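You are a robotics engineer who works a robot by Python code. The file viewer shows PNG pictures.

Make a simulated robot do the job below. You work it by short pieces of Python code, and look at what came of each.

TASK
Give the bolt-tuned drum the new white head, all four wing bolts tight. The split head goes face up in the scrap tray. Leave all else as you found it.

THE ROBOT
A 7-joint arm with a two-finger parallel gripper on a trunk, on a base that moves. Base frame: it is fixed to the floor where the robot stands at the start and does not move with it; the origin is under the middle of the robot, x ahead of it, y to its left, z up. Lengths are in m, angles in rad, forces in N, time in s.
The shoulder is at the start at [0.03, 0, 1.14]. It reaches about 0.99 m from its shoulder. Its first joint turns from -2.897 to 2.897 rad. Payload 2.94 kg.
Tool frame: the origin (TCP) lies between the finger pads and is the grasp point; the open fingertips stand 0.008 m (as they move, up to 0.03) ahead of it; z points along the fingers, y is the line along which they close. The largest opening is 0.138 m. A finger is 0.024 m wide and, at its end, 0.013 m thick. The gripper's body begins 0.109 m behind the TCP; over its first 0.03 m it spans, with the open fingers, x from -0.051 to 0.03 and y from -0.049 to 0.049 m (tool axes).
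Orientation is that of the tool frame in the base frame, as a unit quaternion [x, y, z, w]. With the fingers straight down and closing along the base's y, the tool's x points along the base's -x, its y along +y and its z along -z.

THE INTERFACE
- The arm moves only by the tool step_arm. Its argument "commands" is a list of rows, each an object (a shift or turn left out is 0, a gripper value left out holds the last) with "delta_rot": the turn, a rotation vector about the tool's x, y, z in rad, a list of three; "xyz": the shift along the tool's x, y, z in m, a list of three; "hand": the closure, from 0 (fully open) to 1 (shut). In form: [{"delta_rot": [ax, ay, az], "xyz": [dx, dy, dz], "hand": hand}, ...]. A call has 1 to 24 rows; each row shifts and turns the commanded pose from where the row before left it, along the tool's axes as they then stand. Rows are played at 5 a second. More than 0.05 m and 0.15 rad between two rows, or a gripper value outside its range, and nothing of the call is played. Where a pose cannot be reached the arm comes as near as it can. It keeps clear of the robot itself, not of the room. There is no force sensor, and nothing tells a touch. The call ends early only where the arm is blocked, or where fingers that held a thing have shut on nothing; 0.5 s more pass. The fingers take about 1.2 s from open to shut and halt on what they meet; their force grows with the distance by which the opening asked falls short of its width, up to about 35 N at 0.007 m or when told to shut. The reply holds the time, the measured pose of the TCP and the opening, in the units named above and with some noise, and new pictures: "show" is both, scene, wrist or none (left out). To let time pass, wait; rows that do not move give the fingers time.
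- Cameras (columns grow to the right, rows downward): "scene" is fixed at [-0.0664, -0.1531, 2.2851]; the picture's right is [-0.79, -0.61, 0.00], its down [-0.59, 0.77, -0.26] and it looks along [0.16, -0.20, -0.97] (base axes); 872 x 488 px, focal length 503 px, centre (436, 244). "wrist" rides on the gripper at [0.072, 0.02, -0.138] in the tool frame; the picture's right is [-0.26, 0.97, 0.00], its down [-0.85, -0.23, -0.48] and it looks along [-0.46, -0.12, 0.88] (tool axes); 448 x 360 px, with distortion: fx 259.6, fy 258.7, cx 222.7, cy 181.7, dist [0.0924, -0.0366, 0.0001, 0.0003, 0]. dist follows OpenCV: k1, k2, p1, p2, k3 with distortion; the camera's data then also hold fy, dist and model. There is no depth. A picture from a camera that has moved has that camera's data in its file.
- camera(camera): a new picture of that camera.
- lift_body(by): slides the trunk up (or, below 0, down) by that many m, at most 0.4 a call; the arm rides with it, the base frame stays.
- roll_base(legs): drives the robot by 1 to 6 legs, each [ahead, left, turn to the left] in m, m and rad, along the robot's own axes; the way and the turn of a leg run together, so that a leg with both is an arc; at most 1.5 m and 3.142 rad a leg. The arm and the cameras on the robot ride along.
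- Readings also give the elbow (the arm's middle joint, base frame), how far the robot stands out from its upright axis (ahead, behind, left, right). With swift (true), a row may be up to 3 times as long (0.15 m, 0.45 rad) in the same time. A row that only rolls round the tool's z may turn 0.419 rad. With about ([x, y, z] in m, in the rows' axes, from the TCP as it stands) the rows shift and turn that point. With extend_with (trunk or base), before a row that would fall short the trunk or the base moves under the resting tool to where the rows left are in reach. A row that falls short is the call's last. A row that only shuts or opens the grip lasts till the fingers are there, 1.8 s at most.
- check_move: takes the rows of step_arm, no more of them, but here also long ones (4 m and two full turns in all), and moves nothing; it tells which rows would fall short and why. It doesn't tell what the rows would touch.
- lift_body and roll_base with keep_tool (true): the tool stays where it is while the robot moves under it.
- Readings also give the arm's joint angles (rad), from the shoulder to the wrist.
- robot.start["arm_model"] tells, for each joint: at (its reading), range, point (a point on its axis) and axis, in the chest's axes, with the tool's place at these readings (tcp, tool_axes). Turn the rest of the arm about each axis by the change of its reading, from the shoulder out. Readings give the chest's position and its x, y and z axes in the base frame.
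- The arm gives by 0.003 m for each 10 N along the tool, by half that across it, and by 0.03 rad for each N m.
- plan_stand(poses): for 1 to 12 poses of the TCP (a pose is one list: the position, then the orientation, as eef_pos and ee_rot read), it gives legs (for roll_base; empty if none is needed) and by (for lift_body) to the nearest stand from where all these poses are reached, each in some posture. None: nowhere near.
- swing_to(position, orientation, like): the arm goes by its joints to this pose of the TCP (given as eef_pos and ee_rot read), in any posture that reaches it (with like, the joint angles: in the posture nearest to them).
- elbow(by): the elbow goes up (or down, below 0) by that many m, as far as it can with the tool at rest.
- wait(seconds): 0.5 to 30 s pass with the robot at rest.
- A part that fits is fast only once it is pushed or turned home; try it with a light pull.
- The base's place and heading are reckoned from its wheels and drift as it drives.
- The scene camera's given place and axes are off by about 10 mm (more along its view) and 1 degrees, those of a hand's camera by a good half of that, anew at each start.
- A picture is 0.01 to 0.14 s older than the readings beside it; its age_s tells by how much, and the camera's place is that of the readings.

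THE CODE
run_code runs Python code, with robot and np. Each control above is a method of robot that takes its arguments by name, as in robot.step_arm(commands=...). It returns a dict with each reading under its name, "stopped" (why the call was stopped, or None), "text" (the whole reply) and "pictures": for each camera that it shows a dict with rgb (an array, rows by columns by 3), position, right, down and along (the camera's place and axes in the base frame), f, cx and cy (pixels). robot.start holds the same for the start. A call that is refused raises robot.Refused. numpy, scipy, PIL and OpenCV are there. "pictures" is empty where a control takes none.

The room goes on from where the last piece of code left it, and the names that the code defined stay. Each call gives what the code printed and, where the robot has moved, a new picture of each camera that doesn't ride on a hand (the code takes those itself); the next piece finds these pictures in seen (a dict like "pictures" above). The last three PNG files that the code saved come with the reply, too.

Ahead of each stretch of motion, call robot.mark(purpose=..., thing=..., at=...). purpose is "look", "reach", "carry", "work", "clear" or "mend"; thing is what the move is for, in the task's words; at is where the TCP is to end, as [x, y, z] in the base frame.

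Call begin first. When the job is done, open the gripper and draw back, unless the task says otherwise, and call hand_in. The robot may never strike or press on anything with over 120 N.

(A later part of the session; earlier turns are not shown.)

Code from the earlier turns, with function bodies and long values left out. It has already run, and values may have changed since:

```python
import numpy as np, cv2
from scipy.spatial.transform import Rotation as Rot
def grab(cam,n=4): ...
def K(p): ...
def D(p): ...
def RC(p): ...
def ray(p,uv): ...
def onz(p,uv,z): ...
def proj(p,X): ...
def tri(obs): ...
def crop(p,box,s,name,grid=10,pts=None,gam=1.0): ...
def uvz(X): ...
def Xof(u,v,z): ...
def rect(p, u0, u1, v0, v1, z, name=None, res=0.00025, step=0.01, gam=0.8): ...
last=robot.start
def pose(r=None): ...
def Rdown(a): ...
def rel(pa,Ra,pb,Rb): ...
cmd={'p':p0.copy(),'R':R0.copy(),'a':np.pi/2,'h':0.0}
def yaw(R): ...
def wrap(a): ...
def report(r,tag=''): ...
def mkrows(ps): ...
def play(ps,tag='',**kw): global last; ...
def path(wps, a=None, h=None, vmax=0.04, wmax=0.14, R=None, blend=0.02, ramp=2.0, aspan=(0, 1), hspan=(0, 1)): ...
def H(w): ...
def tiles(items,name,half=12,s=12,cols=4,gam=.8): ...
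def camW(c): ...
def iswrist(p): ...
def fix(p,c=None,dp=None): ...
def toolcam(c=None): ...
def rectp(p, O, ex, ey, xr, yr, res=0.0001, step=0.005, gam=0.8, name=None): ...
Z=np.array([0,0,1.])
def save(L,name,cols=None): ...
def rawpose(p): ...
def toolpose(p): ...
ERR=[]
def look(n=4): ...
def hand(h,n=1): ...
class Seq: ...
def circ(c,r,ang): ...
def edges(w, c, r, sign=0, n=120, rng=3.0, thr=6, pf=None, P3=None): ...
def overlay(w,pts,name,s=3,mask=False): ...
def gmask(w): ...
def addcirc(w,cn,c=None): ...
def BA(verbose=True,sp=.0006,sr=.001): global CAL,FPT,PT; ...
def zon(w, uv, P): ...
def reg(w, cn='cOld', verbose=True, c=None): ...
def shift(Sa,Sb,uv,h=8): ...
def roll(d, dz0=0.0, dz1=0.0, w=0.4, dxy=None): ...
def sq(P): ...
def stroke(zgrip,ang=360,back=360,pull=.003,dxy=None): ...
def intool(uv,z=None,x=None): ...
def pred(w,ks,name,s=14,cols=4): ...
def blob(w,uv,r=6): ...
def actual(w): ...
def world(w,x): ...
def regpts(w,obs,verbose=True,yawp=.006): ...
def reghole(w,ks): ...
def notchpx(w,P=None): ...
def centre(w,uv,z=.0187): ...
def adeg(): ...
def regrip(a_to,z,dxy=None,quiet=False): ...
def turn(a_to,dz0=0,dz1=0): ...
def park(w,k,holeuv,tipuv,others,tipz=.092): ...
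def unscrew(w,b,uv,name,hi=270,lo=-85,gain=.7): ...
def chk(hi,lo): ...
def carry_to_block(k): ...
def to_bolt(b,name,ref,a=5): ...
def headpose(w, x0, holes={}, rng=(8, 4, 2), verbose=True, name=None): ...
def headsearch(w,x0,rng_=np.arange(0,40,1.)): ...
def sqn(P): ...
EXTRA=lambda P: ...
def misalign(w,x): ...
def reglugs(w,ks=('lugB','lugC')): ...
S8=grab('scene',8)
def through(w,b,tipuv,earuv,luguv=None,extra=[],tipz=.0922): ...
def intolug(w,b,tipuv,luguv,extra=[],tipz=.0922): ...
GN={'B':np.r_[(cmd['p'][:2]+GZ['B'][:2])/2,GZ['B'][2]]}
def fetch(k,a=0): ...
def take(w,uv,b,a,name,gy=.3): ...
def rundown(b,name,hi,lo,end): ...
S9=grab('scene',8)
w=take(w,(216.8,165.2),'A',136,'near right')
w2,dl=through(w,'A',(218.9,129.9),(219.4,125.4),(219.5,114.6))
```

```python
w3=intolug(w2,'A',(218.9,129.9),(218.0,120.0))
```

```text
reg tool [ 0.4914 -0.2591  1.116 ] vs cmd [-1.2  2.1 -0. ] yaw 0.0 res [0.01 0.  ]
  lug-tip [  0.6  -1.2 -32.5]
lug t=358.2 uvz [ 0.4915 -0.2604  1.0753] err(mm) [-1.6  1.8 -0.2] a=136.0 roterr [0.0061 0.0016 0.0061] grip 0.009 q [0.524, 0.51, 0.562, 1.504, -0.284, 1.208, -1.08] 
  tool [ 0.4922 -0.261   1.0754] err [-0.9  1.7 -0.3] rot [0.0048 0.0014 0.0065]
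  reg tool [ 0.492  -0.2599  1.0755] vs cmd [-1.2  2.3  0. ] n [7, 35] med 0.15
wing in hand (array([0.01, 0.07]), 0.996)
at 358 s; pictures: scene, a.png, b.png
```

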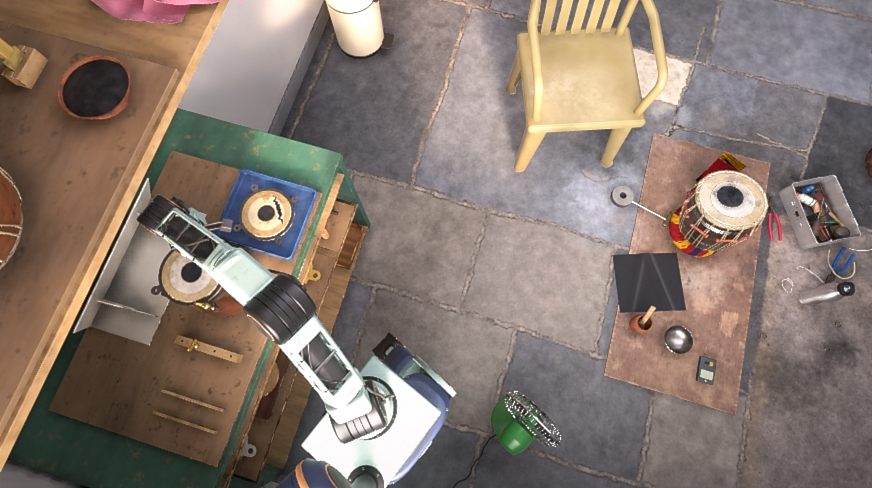

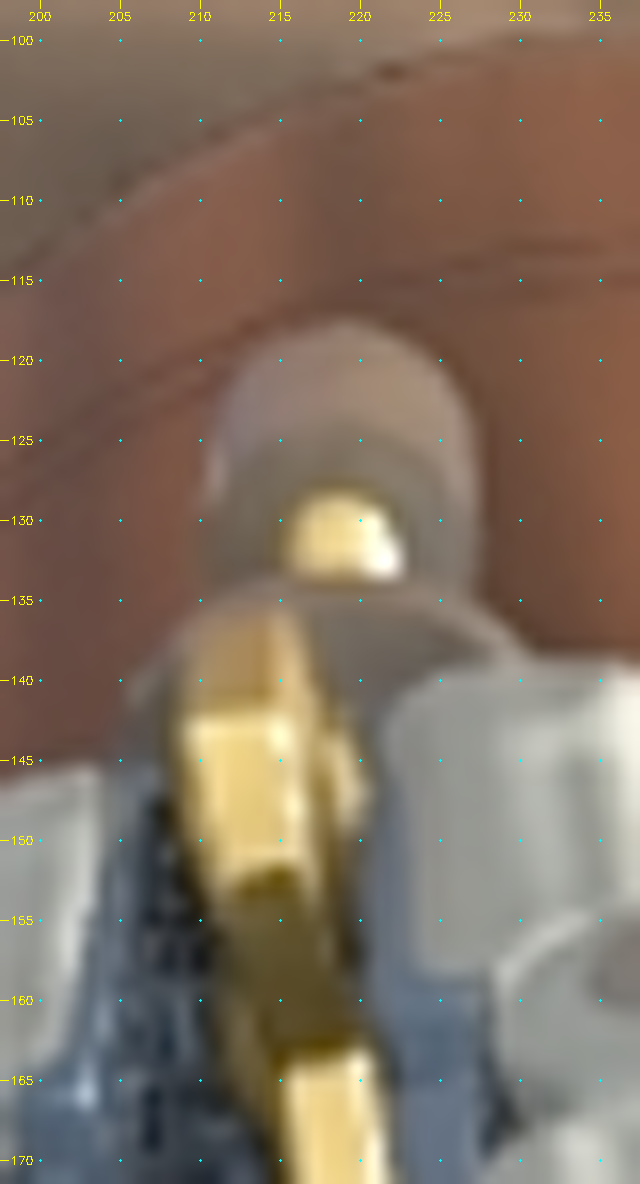

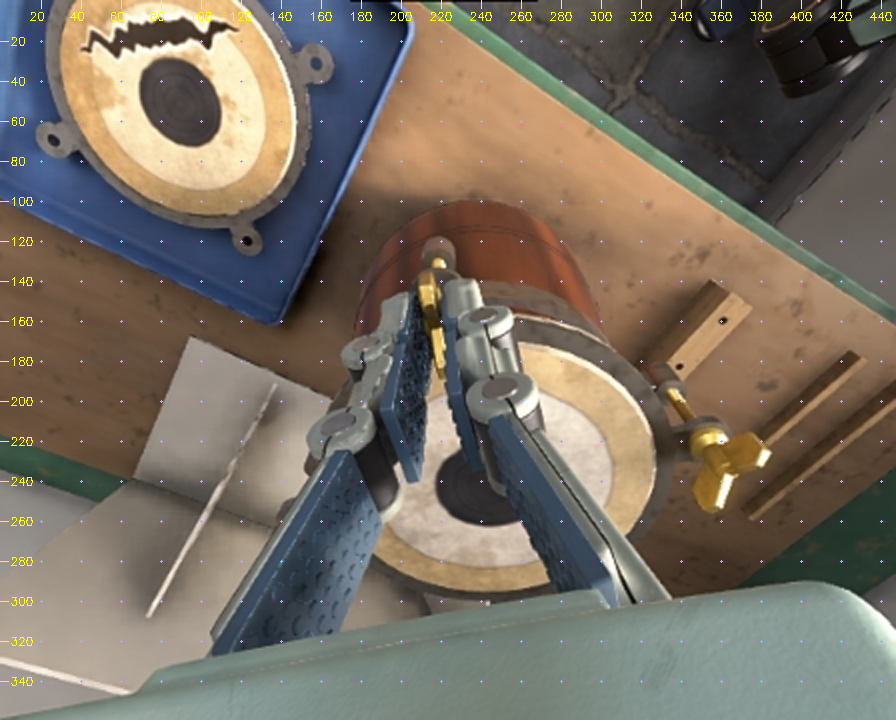

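```python
wdA=rundown('A','near right',240,-118,-70)
robot.mark(purpose='clear',thing='near right wing bolt',at=(cmd['p']+Z*.04).tolist())
play(hand(H(.024)),'open')
w=fetch('h3')
S9=grab('scene',8);print(shift(S8,S9,(188,273),14));crop(S9,(135,215,265,330),6,'b.png')
```

```text
start t=361.5 uvz [ 0.491  -0.261   1.0712] err(mm) [-1.2  1.  -6.3] a=-118.0 roterr [-0.0021 -0.0019  0.0068] grip 0.009 q [-0.127, 0.478, -0.356, 1.51, 0.173, 1.187, 3.012] 
  tool [ 0.491  -0.261   1.0748] err [-1.2  1.3 -5.5] rot [ 0.0006 -0.0034  0.0078]
  reg tool [ 0.4903 -0.2604  1.0728] vs cmd [-1.9  1.6 -4.7] n [120, 107] med 0.16
back t=367.0 uvz [ 0.4918 -0.2615  1.073 ] err(mm) [-0.3  0.5 -1.6] a=240.0 roterr [0.0002 0.002  0.004 ] grip 0.009 q [0.714, 0.595, 0.866, 1.508, -0.469, 1.255, -2.768] 
turn t=371.0 uvz [ 0.4909 -0.2609  1.0726] err(mm) [-1.2  1.1 -1. ] a=-118.0 roterr [0.0001 0.002  0.0028] grip 0.009 q [-0.131, 0.478, -0.363, 1.51, 0.176, 1.185, 3.009] 
back t=376.8 uvz [ 0.4907 -0.2606  1.0723] err(mm) [-1.5  1.3 -1.3] a=240.0 roterr [-0.0017  0.0041 -0.    ] grip 0.009 q [0.719, 0.597, 0.871, 1.513, -0.473, 1.25, -2.765] 
turn t=380.8 uvz [ 0.4898 -0.2603  1.072 ] err(mm) [-2.3  1.7 -0.6] a=-118.0 roterr [0.0021 0.0019 0.0048] grip 0.009 q [-0.154, 0.482, -0.396, 1.513, 0.197, 1.183, 2.993] 
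back t=386.3 uvz [ 0.4901 -0.2603  1.0723] err(mm) [-2.   1.7 -0.3] a=240.0 roterr [-0.0041 -0.0017 -0.    ] grip 0.009 q [0.712, 0.6, 0.867, 1.508, -0.473, 1.255, -2.766] 
turn t=389.9 uvz [ 0.49   -0.2608  1.0715] err(mm) [-2.2  1.2 -0.1] a=-70.0 roterr [-0.0026  0.0012  0.0103] grip 0.009 q [-0.047, 0.466, -0.243, 1.515, 0.113, 1.173, 2.22] 
  tool [ 0.4908 -0.2611  1.0715] err [-1.6  1.  -0.3] rot [-0.0027 -0.0002  0.0088]
  reg tool [ 0.4899 -0.2603  1.0718] vs cmd [-2.2  1.7  0.2] n [84, 71] med 0.21
open t=390.6 uvz [ 0.4904 -0.2598  1.0706] err(mm) [-1.7  2.2 -1. ] a=-70.0 roterr [-0.0019 -0.0007  0.0014] grip 0.0238 q [-0.045, 0.466, -0.241, 1.515, 0.113, 1.173, 2.215] 
20
[([0.492, -0.262, 1.079], -70), ([0.492, -0.262, 1.095], -70), ([0.494, -0.256, 1.116], -69), ([0.502, -0.229, 1.124], -63), ([0.51, -0.199, 1.122], -58), ([0.519, -0.169, 1.121], -52), ([0.527, -0.14, 1.12], -46), ([0.536, -0.11, 1.119], -41), ([0.544, -0.081, 1.118], -35), ([0.553, -0.051, 1.117], -29), ([0.561, -0.022, 1.111], -23), ([0.564, -0.012, 1.084], -18), ([0.564, -0.012, 1.053], -12), ([0.564, -0.012, 1.022], -6), ([0.564, -0.012, 0.991], -1), ([0.564, -0.012, 0.96], 0), ([0.564, -0.012, 0.929], 0), ([0.564, -0.012, 0.906], 0), ([0.564, -0.012, 0.891], 0), ([0.564, -0.012, 0.883], 0)]
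fetch t=395.0 uvz [ 0.5642 -0.0101  0.8815] err(mm) [ 0.2  1.5 -1.7] a=0.0 roterr [-0.0016  0.0011  0.    ] grip 0.0238 q [-0.297, 0.742, 0.096, 1.639, -0.091, 0.764, 1.639] 
  tool [ 0.5636 -0.0104  0.8826] err [ 0.3  1.5 -1.3] rot [-0.0015  0.002   0.0013]
(array([0.06, 0.18]), 0.996)
at 395 s; pictures: scene, c.png, a.png, b.png
```

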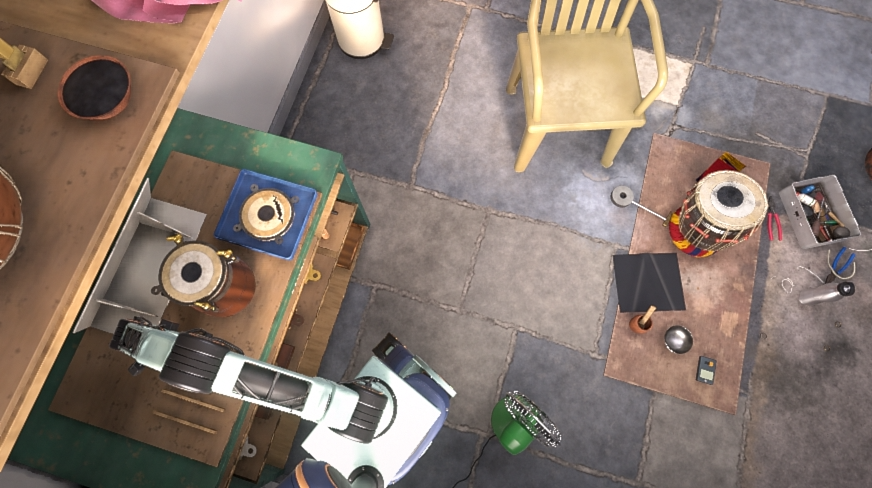

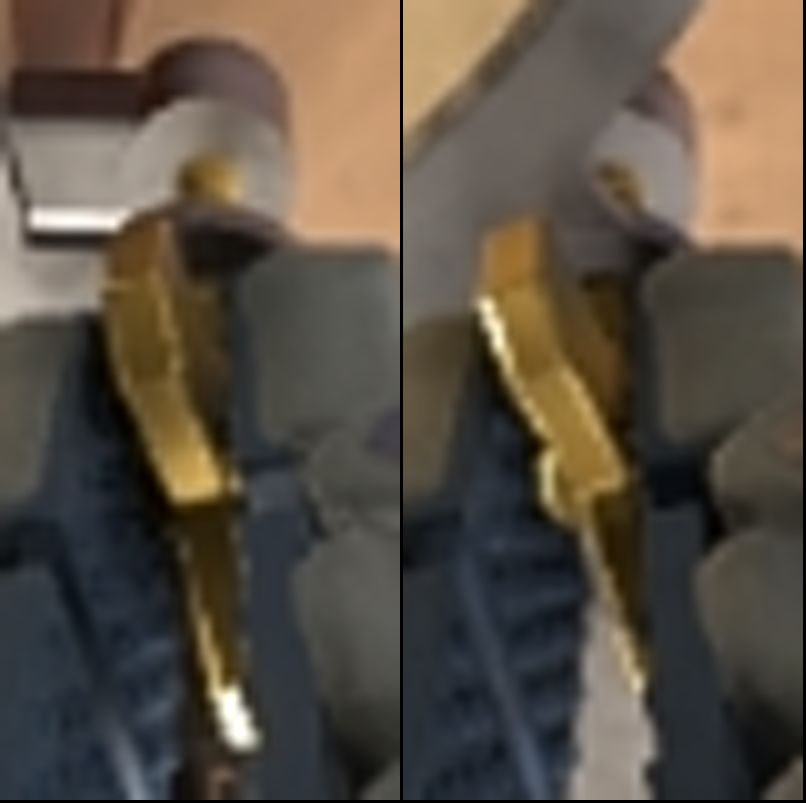

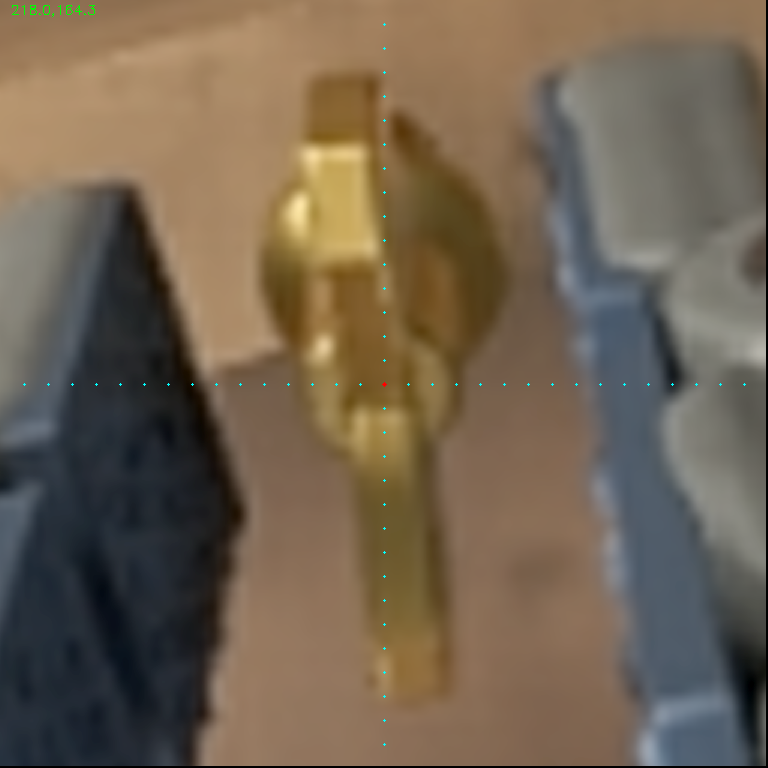

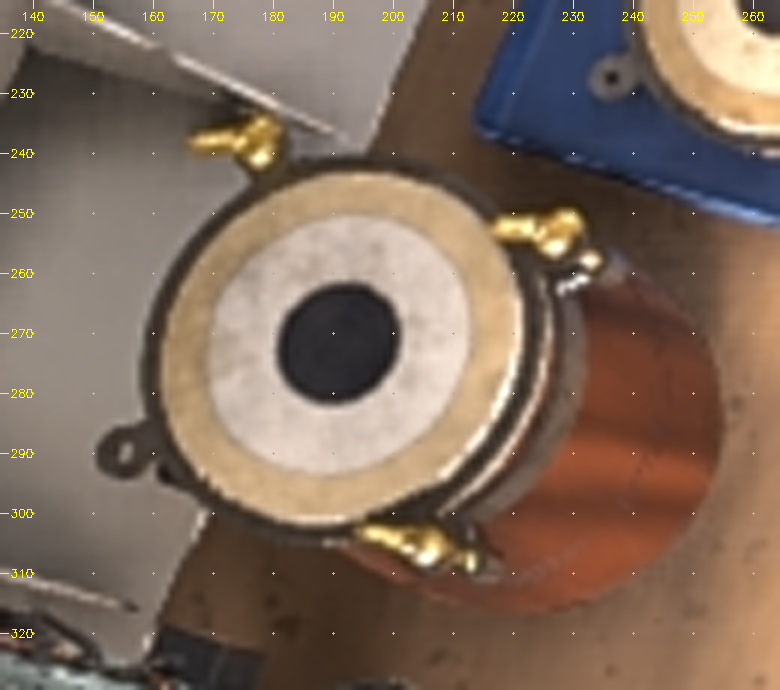

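```python
w=take(w,(217.8,166.1),'C',30,'far left')
```

```text
notch [-1.2 -0.4 18.5]
grip t=396.0 uvz [ 0.5634 -0.0103  0.8829] err(mm) [-0.5  2.  -0.3] a=0.0 roterr [-0.0016  0.0011  0.    ] grip 0.0097 q [-0.295, 0.742, 0.096, 1.637, -0.091, 0.766, 1.637] 
17
carry t=399.8 uvz [ 0.6278 -0.1192  1.1416] err(mm) [-0.7  1.9 -0.4] a=30.0 roterr [ 0.0012 -0.0026  0.0016] grip 0.0097 q [-0.112, 0.705, 0.159, 0.908, -0.105, 1.534, 0.92] 
  tool [ 0.6278 -0.1203  1.1418] err [-0.5  0.9 -0.4] rot [ 0.0029 -0.0019  0.0021]
  reg tool [ 0.6285 -0.1195  1.1421] vs cmd [-0.   1.7  0.1] n [100, 82] med 0.13
[[217.8133 125.1992]
 [218.3525 114.5489]]
at 400 s; pictures: scene, a.png, b.png
```

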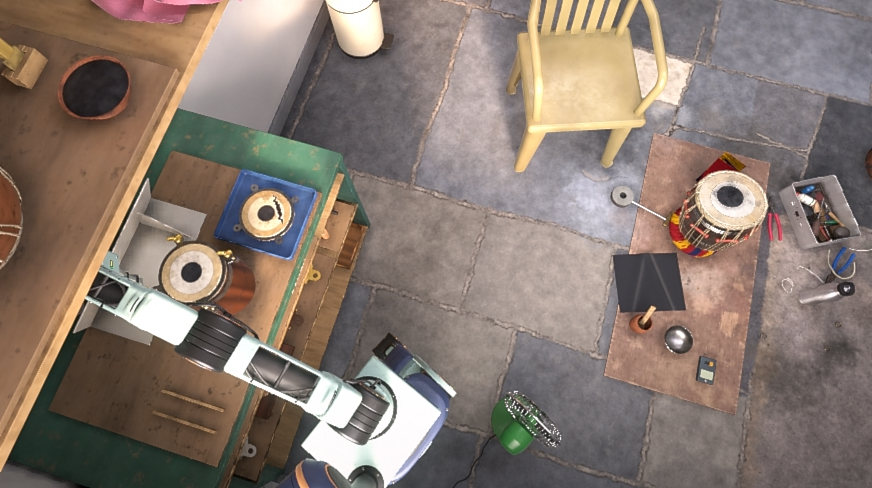

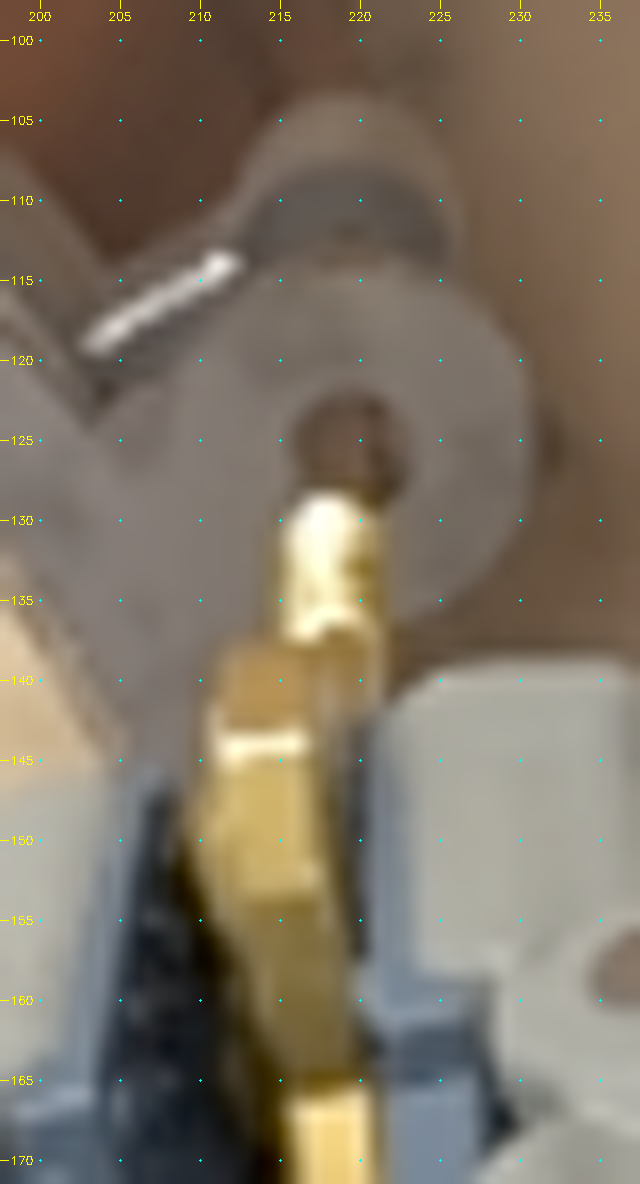

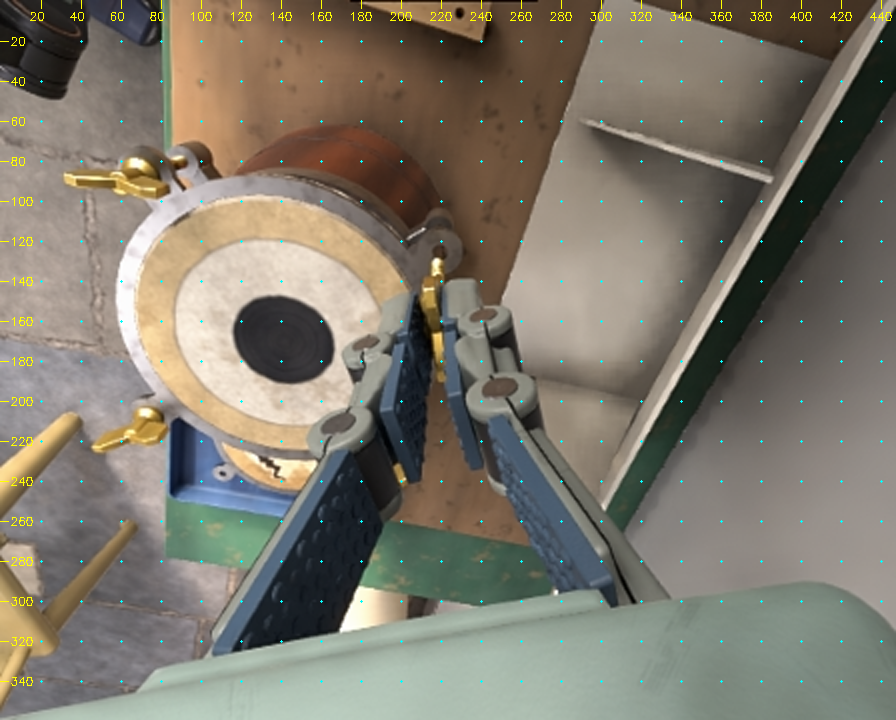

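```python
w2,dl=through(w,'C',(218.1,131.2),(219.4,125.5),(219.0,114.3),tipz=.0918)
crop(w2,(0,0,448,360),2,'b.png',grid=20)
```

```text
reg tool [ 0.6279 -0.12    1.1417] vs cmd [-0.7  1.1 -0.3] yaw 0.0 res [ 0. -0.]
  ear-tip [  1.1  -0.1 -18.8] lug-tip [  0.1   0.2 -58.7]
ear t=401.3 uvz [ 0.6289 -0.1209  1.1157] err(mm) [-0.2  0.1 -0.3] a=30.0 roterr [ 0.0012 -0.0026  0.0016] grip 0.0097 q [-0.086, 0.709, 0.202, 0.983, -0.134, 1.461, 0.937] 
  tool [ 0.6281 -0.1204  1.1156] err [-1.   0.4 -0.8] rot [ 0.0037 -0.0019  0.0014]
  reg tool [ 0.6286 -0.1203  1.1165] vs cmd [-0.5  0.7  0.5] n [101, 83] med 0.15
[[217.5682 132.7297]
 [218.2141 120.2656]]
at 401 s; pictures: scene, a.png, b.png
```

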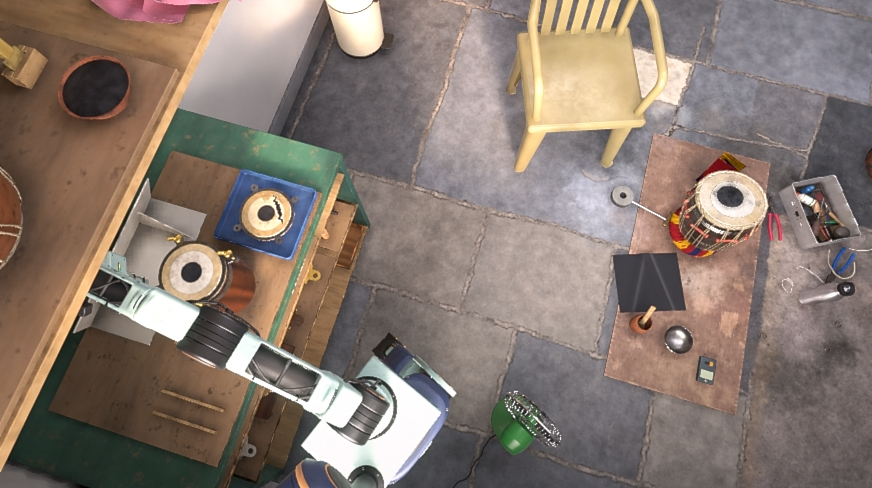

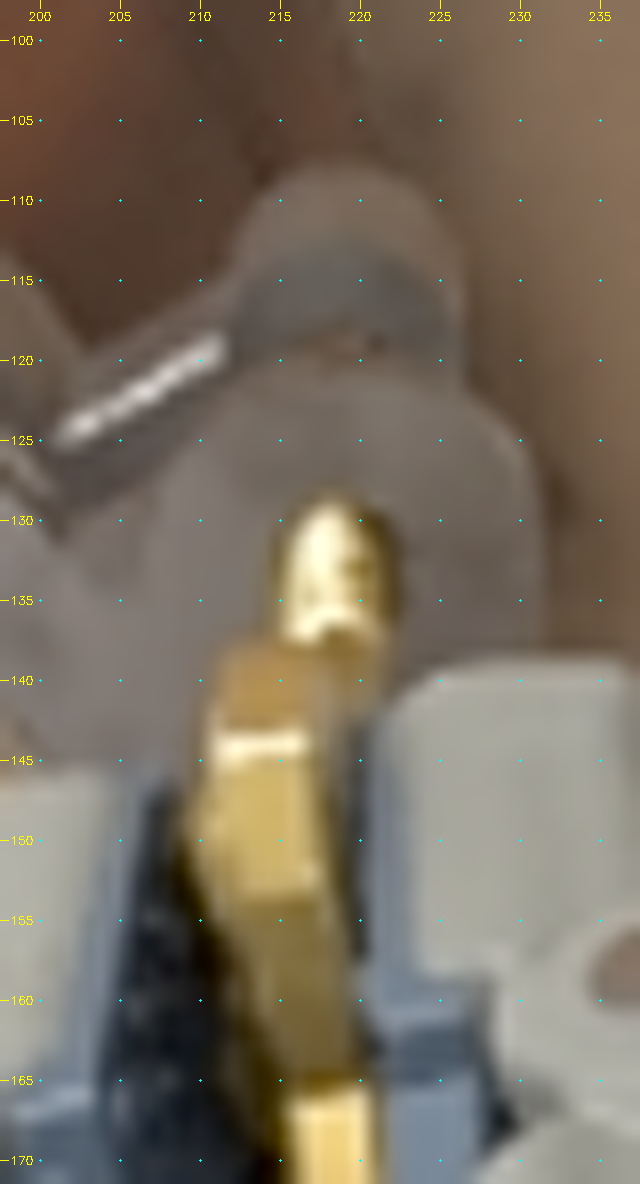

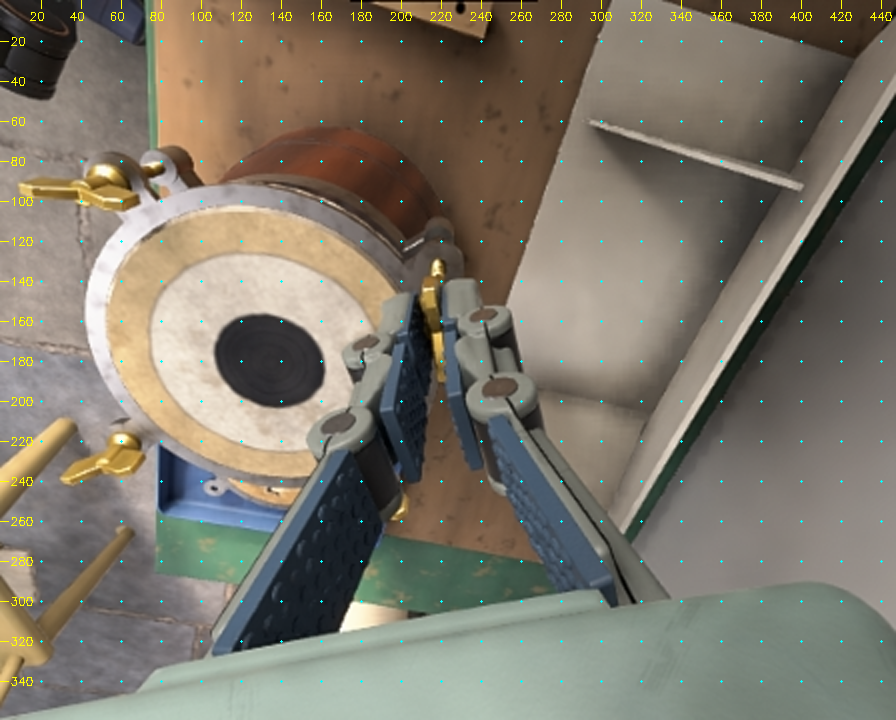

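```python
w3=intolug(w2,'C',(218.1,131.2),(219.0,120.0),tipz=.0918)
assert ERR[-1][2]<.002 and np.abs(shift(w2,w3,(214,150),7)[0]).max()<.8
wdC=rundown('C','far left',265,-91,-91)
```

```text
reg tool [ 0.6279 -0.121   1.1158] vs cmd [-1.1  0.  -0.2] yaw -0.0 res [-0.    0.01]
  lug-tip [  0.1   1.3 -32.7]
lug t=403.3 uvz [ 0.6264 -0.12    1.0736] err(mm) [-2.8  0.1 -1.9] a=30.0 roterr [ 0.0031 -0.0032  0.0016] grip 0.0092 q [-0.084, 0.721, 0.194, 1.082, -0.134, 1.354, 0.944] 
  tool [ 0.6277 -0.1198  1.0745] err [-2.  -0.3 -2. ] rot [ 0.0041 -0.0018  0.0027]
  reg tool [ 0.6283 -0.1194  1.0762] vs cmd [-0.9  0.6  0.7] n [102, 80] med 0.2
wing in hand (array([-0.7 ,  0.11]), 0.945)
start t=405.3 uvz [ 0.6295 -0.12    1.0733] err(mm) [ 0.8  0.8 -4.2] a=-91.0 roterr [ 0.0003 -0.002   0.0042] grip 0.0092 q [-0.319, 0.723, -0.251, 1.084, 0.168, 1.354, 2.892] 
  tool [ 0.6284 -0.1202  1.0754] err [ 0.3  0.4 -4.2] rot [ 0.     -0.0017  0.0061]
  reg tool [ 0.6293 -0.1214  1.074 ] vs cmd [ 0.5 -0.6 -3.5] n [120, 86] med 0.17
back t=410.8 uvz [ 0.629  -0.12    1.0738] err(mm) [ 0.3  0.8 -1. ] a=265.0 roterr [ 0.0003 -0.002   0.0012] grip 0.0092 q [0.267, 0.885, 0.955, 1.08, -0.686, 1.478, -2.878] 
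turn t=414.8 uvz [ 0.629  -0.1199  1.0729] err(mm) [ 0.3  0.9 -0.9] a=-91.0 roterr [ 0.0003 -0.002   0.0042] grip 0.0092 q [-0.311, 0.721, -0.232, 1.086, 0.155, 1.351, 2.899] 
back t=420.3 uvz [ 0.629  -0.1198  1.0734] err(mm) [ 0.3  1.  -0.4] a=265.0 roterr [-0.0042  0.0014  0.0012] grip 0.0095 q [0.272, 0.887, 0.969, 1.087, -0.702, 1.477, -2.866] 
turn t=424.3 uvz [ 0.6275 -0.12    1.0727] err(mm) [-1.3  0.8 -0.1] a=-91.0 roterr [0.0013 0.0043 0.0042] grip 0.0094 q [-0.304, 0.716, -0.22, 1.094, 0.15, 1.342, 2.901] 
back t=429.8 uvz [ 0.6274 -0.1199  1.0726] err(mm) [-1.4  0.9 -0.2] a=265.0 roterr [-0.002  -0.0003  0.0012] grip 0.0096 q [0.269, 0.881, 0.953, 1.089, -0.686, 1.47, -2.876] 
turn t=433.8 uvz [ 0.6287 -0.1198  1.0711] err(mm) [-0.   1.  -0.7] a=-91.0 roterr [-0.0016 -0.0023  0.0003] grip 0.0096 q [-0.309, 0.724, -0.232, 1.086, 0.157, 1.351, 2.894] 
  tool [ 0.628  -0.1197  1.0718] err [-0.4  1.4  0.1] rot [ 0.002  -0.0028  0.0027]
  reg tool [ 0.6283 -0.1212  1.072 ] vs cmd [-0.4 -0.4  0.2] n [120, 86] med 0.18
at 434 s; pictures: scene, a.png, b.png, c.png
```

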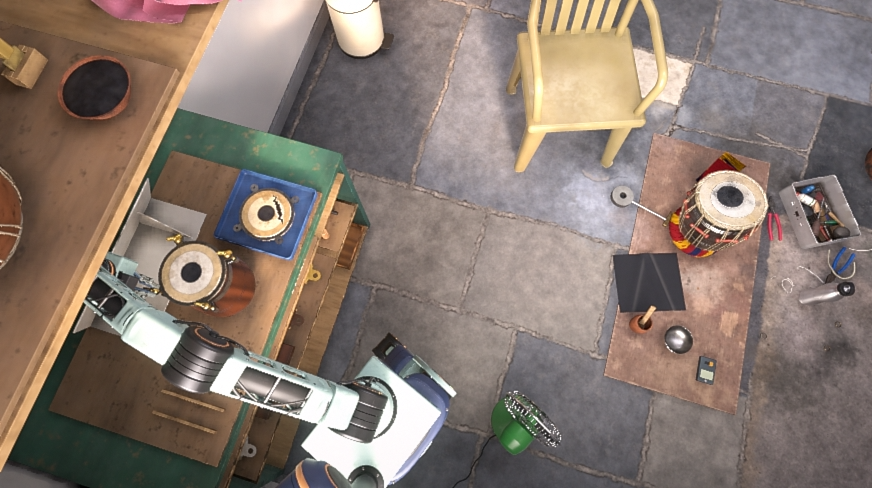

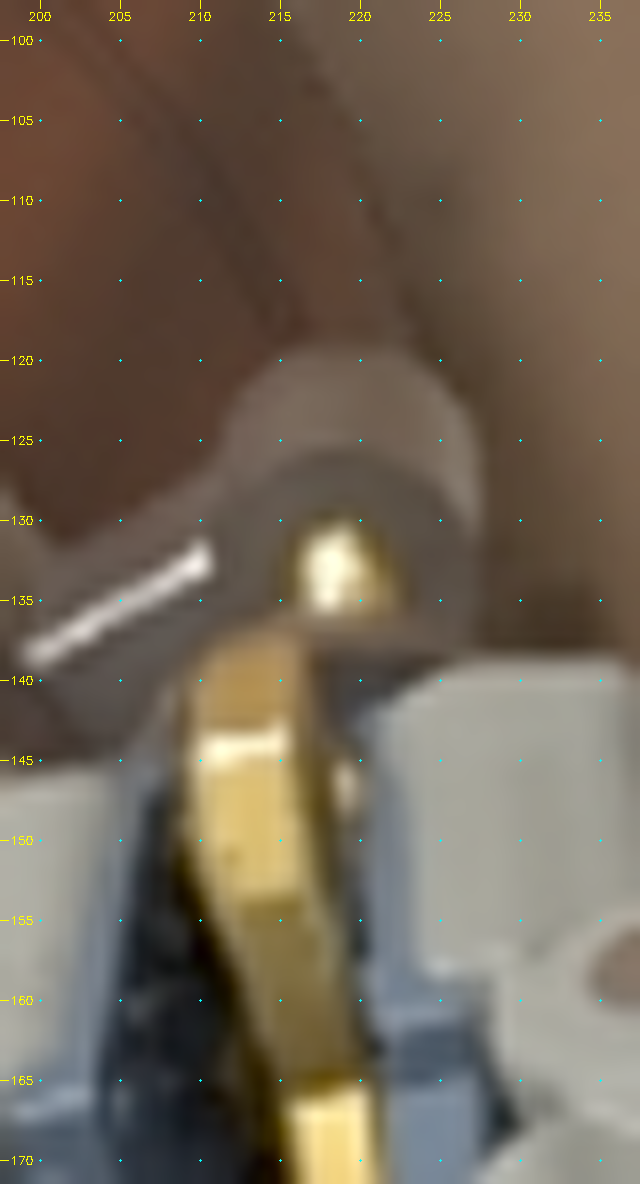

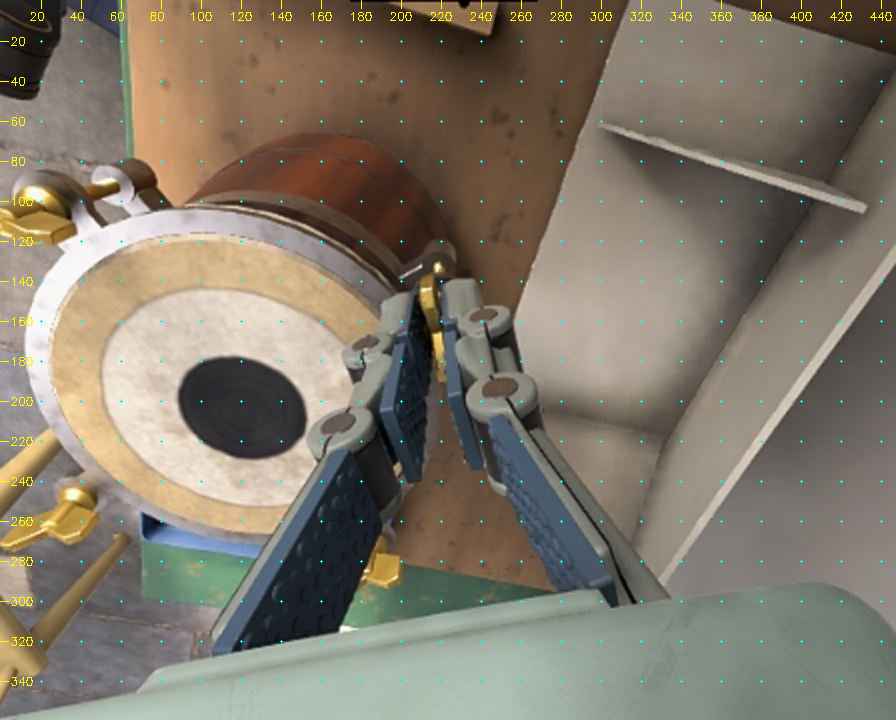

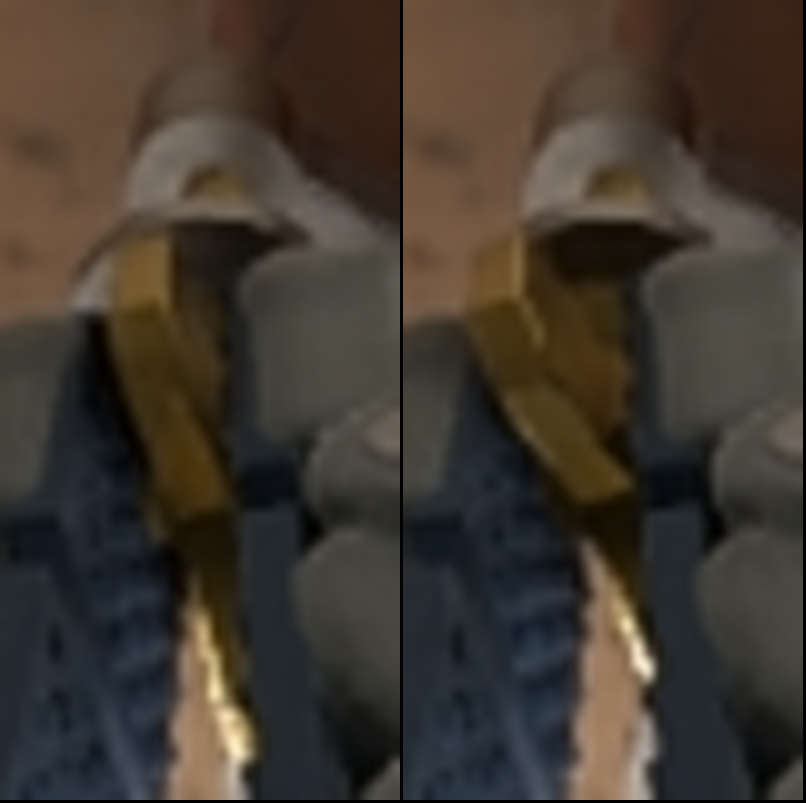

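```python
def twist():
    w=grab('wrist',3);w['grip']=last['grip_width'];t,R=rawpose(w)
    e=(Rot.from_matrix(cmd['R'].T@R).as_rotvec()[2]+Rot.from_matrix(cmd['R'].T@pose()[1]).as_rotvec()[2])/2
    print('  a %.0f twist %.4f grip %.4f'%(adeg(),e,last['grip_width']));w['a']=cmd['a'];return w,e
def step(d):
    d=np.radians(d);play([(cmd['p'].copy(),Rot.from_rotvec(Z*d).as_matrix()@cmd['R'],cmd['a']+d,None)],'step')
def strip(L,name='c.png'): save([cv2.resize((255*(x['rgb'][125:195,196:240]/255.)**.7).astype(np.uint8),None,fx=6,fy=6,interpolation=cv2.INTER_CUBIC) for x in L],name,min(5,len(L)))
robot.mark(purpose='work',thing='tighten far left wing bolt',at=GN['C'].tolist())
regrip(265,GN['C'][2]+.0003);turn(140,-.0003)
L=[];w,e=twist();L.append(w)
while last['grip_width']<.0108 and e>-.012 and adeg()>-40:
    step(-15);w,e=twist();L.append(w)
strip(L[-10:])
```

```text
back t=439.4 uvz [ 0.6287 -0.1197  1.0708] err(mm) [-0.1  1.1 -1.1] a=265.0 roterr [-0.0014 -0.0042 -0.0008] grip 0.0096 q [0.276, 0.892, 0.974, 1.091, -0.705, 1.475, -2.869] 
turn t=441.4 uvz [ 0.6274 -0.1184  1.0701] err(mm) [-1.3  2.4 -1.5] a=140.0 roterr [ 0.0012 -0.0016  0.0027] grip 0.0096 q [0.108, 0.766, 0.565, 1.098, -0.387, 1.374, -0.838] 
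  a 140 twist 0.0034 grip 0.0096
step t=441.9 uvz [ 0.6274 -0.1184  1.07  ] err(mm) [-1.3  2.4 -1.6] a=125.0 roterr [ 0.0009 -0.0018  0.0043] grip 0.0096 q [0.082, 0.756, 0.51, 1.098, -0.349, 1.365, -0.595] 
  a 125 twist 0.0052 grip 0.0096
step t=442.4 uvz [ 0.6274 -0.1184  1.07  ] err(mm) [-1.3  2.4 -1.6] a=110.0 roterr [ 0.0014 -0.0037  0.0059] grip 0.0096 q [0.054, 0.745, 0.454, 1.1, -0.311, 1.358, -0.353] 
  a 110 twist 0.0059 grip 0.0096
step t=443.0 uvz [ 0.6275 -0.1185  1.0699] err(mm) [-1.2  2.3 -1.7] a=95.0 roterr [0.0039 0.0009 0.005 ] grip 0.0096 q [0.024, 0.737, 0.398, 1.098, -0.272, 1.353, -0.112] 
  a 95 twist 0.0054 grip 0.0096
step t=443.6 uvz [ 0.6275 -0.1185  1.0699] err(mm) [-1.2  2.3 -1.7] a=80.0 roterr [ 0.0044 -0.0036  0.0027] grip 0.0096 q [-0.005, 0.73, 0.342, 1.096, -0.236, 1.347, 0.127] 
  a 80 twist 0.0031 grip 0.0096
step t=444.1 uvz [ 0.6275 -0.1185  1.0698] err(mm) [-1.2  2.3 -1.8] a=65.0 roterr [ 0.0039 -0.0021  0.0011] grip 0.0096 q [-0.033, 0.724, 0.286, 1.096, -0.197, 1.344, 0.367] 
  a 65 twist 0.0012 grip 0.0096
step t=444.6 uvz [ 0.6275 -0.1185  1.0698] err(mm) [-1.2  2.3 -1.8] a=50.0 roterr [ 0.0036 -0.0026  0.0048] grip 0.0096 q [-0.044, 0.723, 0.269, 1.093, -0.187, 1.347, 0.627] 
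  a 50 twist 0.0053 grip 0.0096
step t=445.2 uvz [ 0.6275 -0.1187  1.0698] err(mm) [-1.2  2.1 -1.8] a=35.0 roterr [ 0.0019 -0.0006  0.0022] grip 0.0096 q [-0.072, 0.721, 0.215, 1.089, -0.147, 1.346, 0.864] 
  a 35 twist 0.0031 grip 0.0096
step t=445.8 uvz [ 0.6275 -0.1186  1.0697] err(mm) [-1.3  2.2 -1.9] a=20.0 roterr [ 0.0018 -0.0008 -0.005 ] grip 0.0096 q [-0.101, 0.717, 0.161, 1.089, -0.11, 1.344, 1.098] 
  a 20 twist -0.0037 grip 0.0096
step t=446.4 uvz [ 0.628  -0.124   1.0707] err(mm) [-0.8 -3.2 -0.9] a=5.0 roterr [ 0.0023 -0.0038 -0.017 ] grip 0.011 q [-0.127, 0.716, 0.106, 1.086, -0.075, 1.344, 1.326] 
  a 5 twist -0.0160 grip 0.0110
at 446 s; pictures: scene, c.png
```

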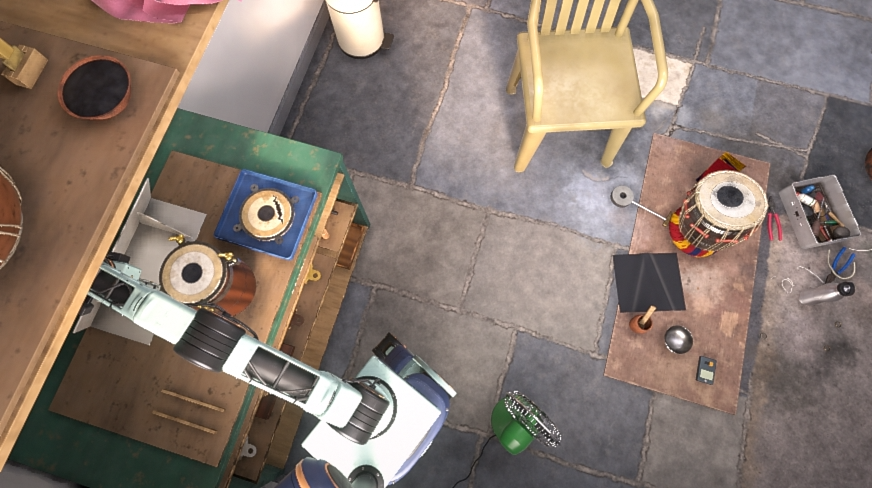

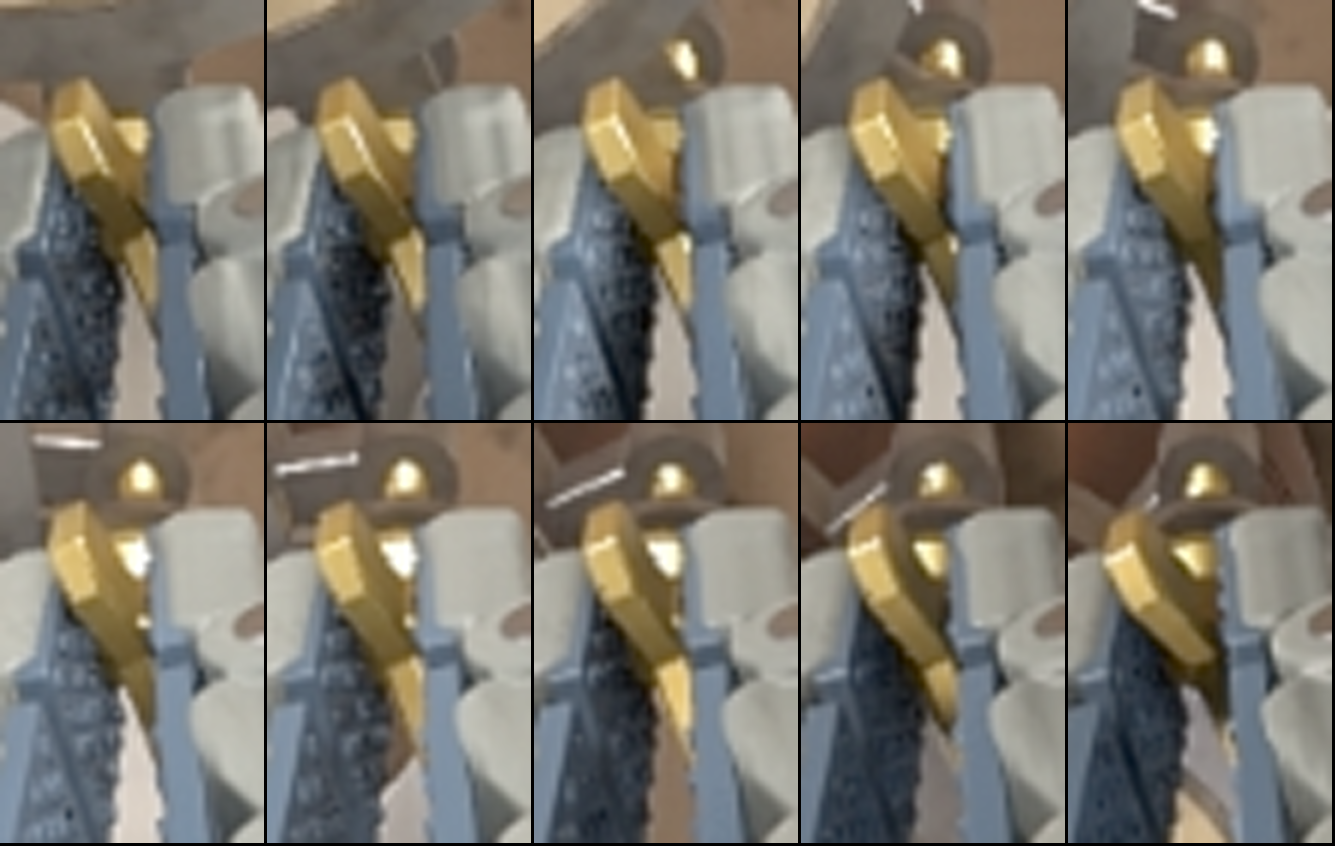

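```python
S10=grab('scene',8)
for uv in((174,238),(224,253),(191,272),(248,300)): print(shift(S9,S10,uv,8))
save([cv2.resize(x['rgb'][220:325,142:262],None,fx=5.5,fy=5.5,interpolation=cv2.INTER_CUBIC) for x in(S9,S10)],'a.png')
save([cv2.resize(x['rgb'],None,fx=1.5,fy=1.5,interpolation=cv2.INTER_CUBIC) for x in L[-4:]],'b.png',2)
for x in L[-4:]:
    x['t']=rawpose(x)[0];print(uvz(x['t']))
save([rect(fix(x),.46,.66,-.29,-.09,1.0527,res=.0003,step=.02) for x in L[-4:]],'c.png',2)
```

```text
(array([1.95, 0.25]), 0.796)
(array([1.19, 2.22]), 0.97)
(array([0.56, 0.74]), 0.992)
(array([0.24, 1.89]), 0.97)
[ 0.6285 -0.1204  1.0714]
[ 0.6282 -0.1213  1.0704]
[ 0.628  -0.1214  1.07  ]
[ 0.6287 -0.1238  1.0716]
at 446 s; pictures: a.png, b.png, c.png
```

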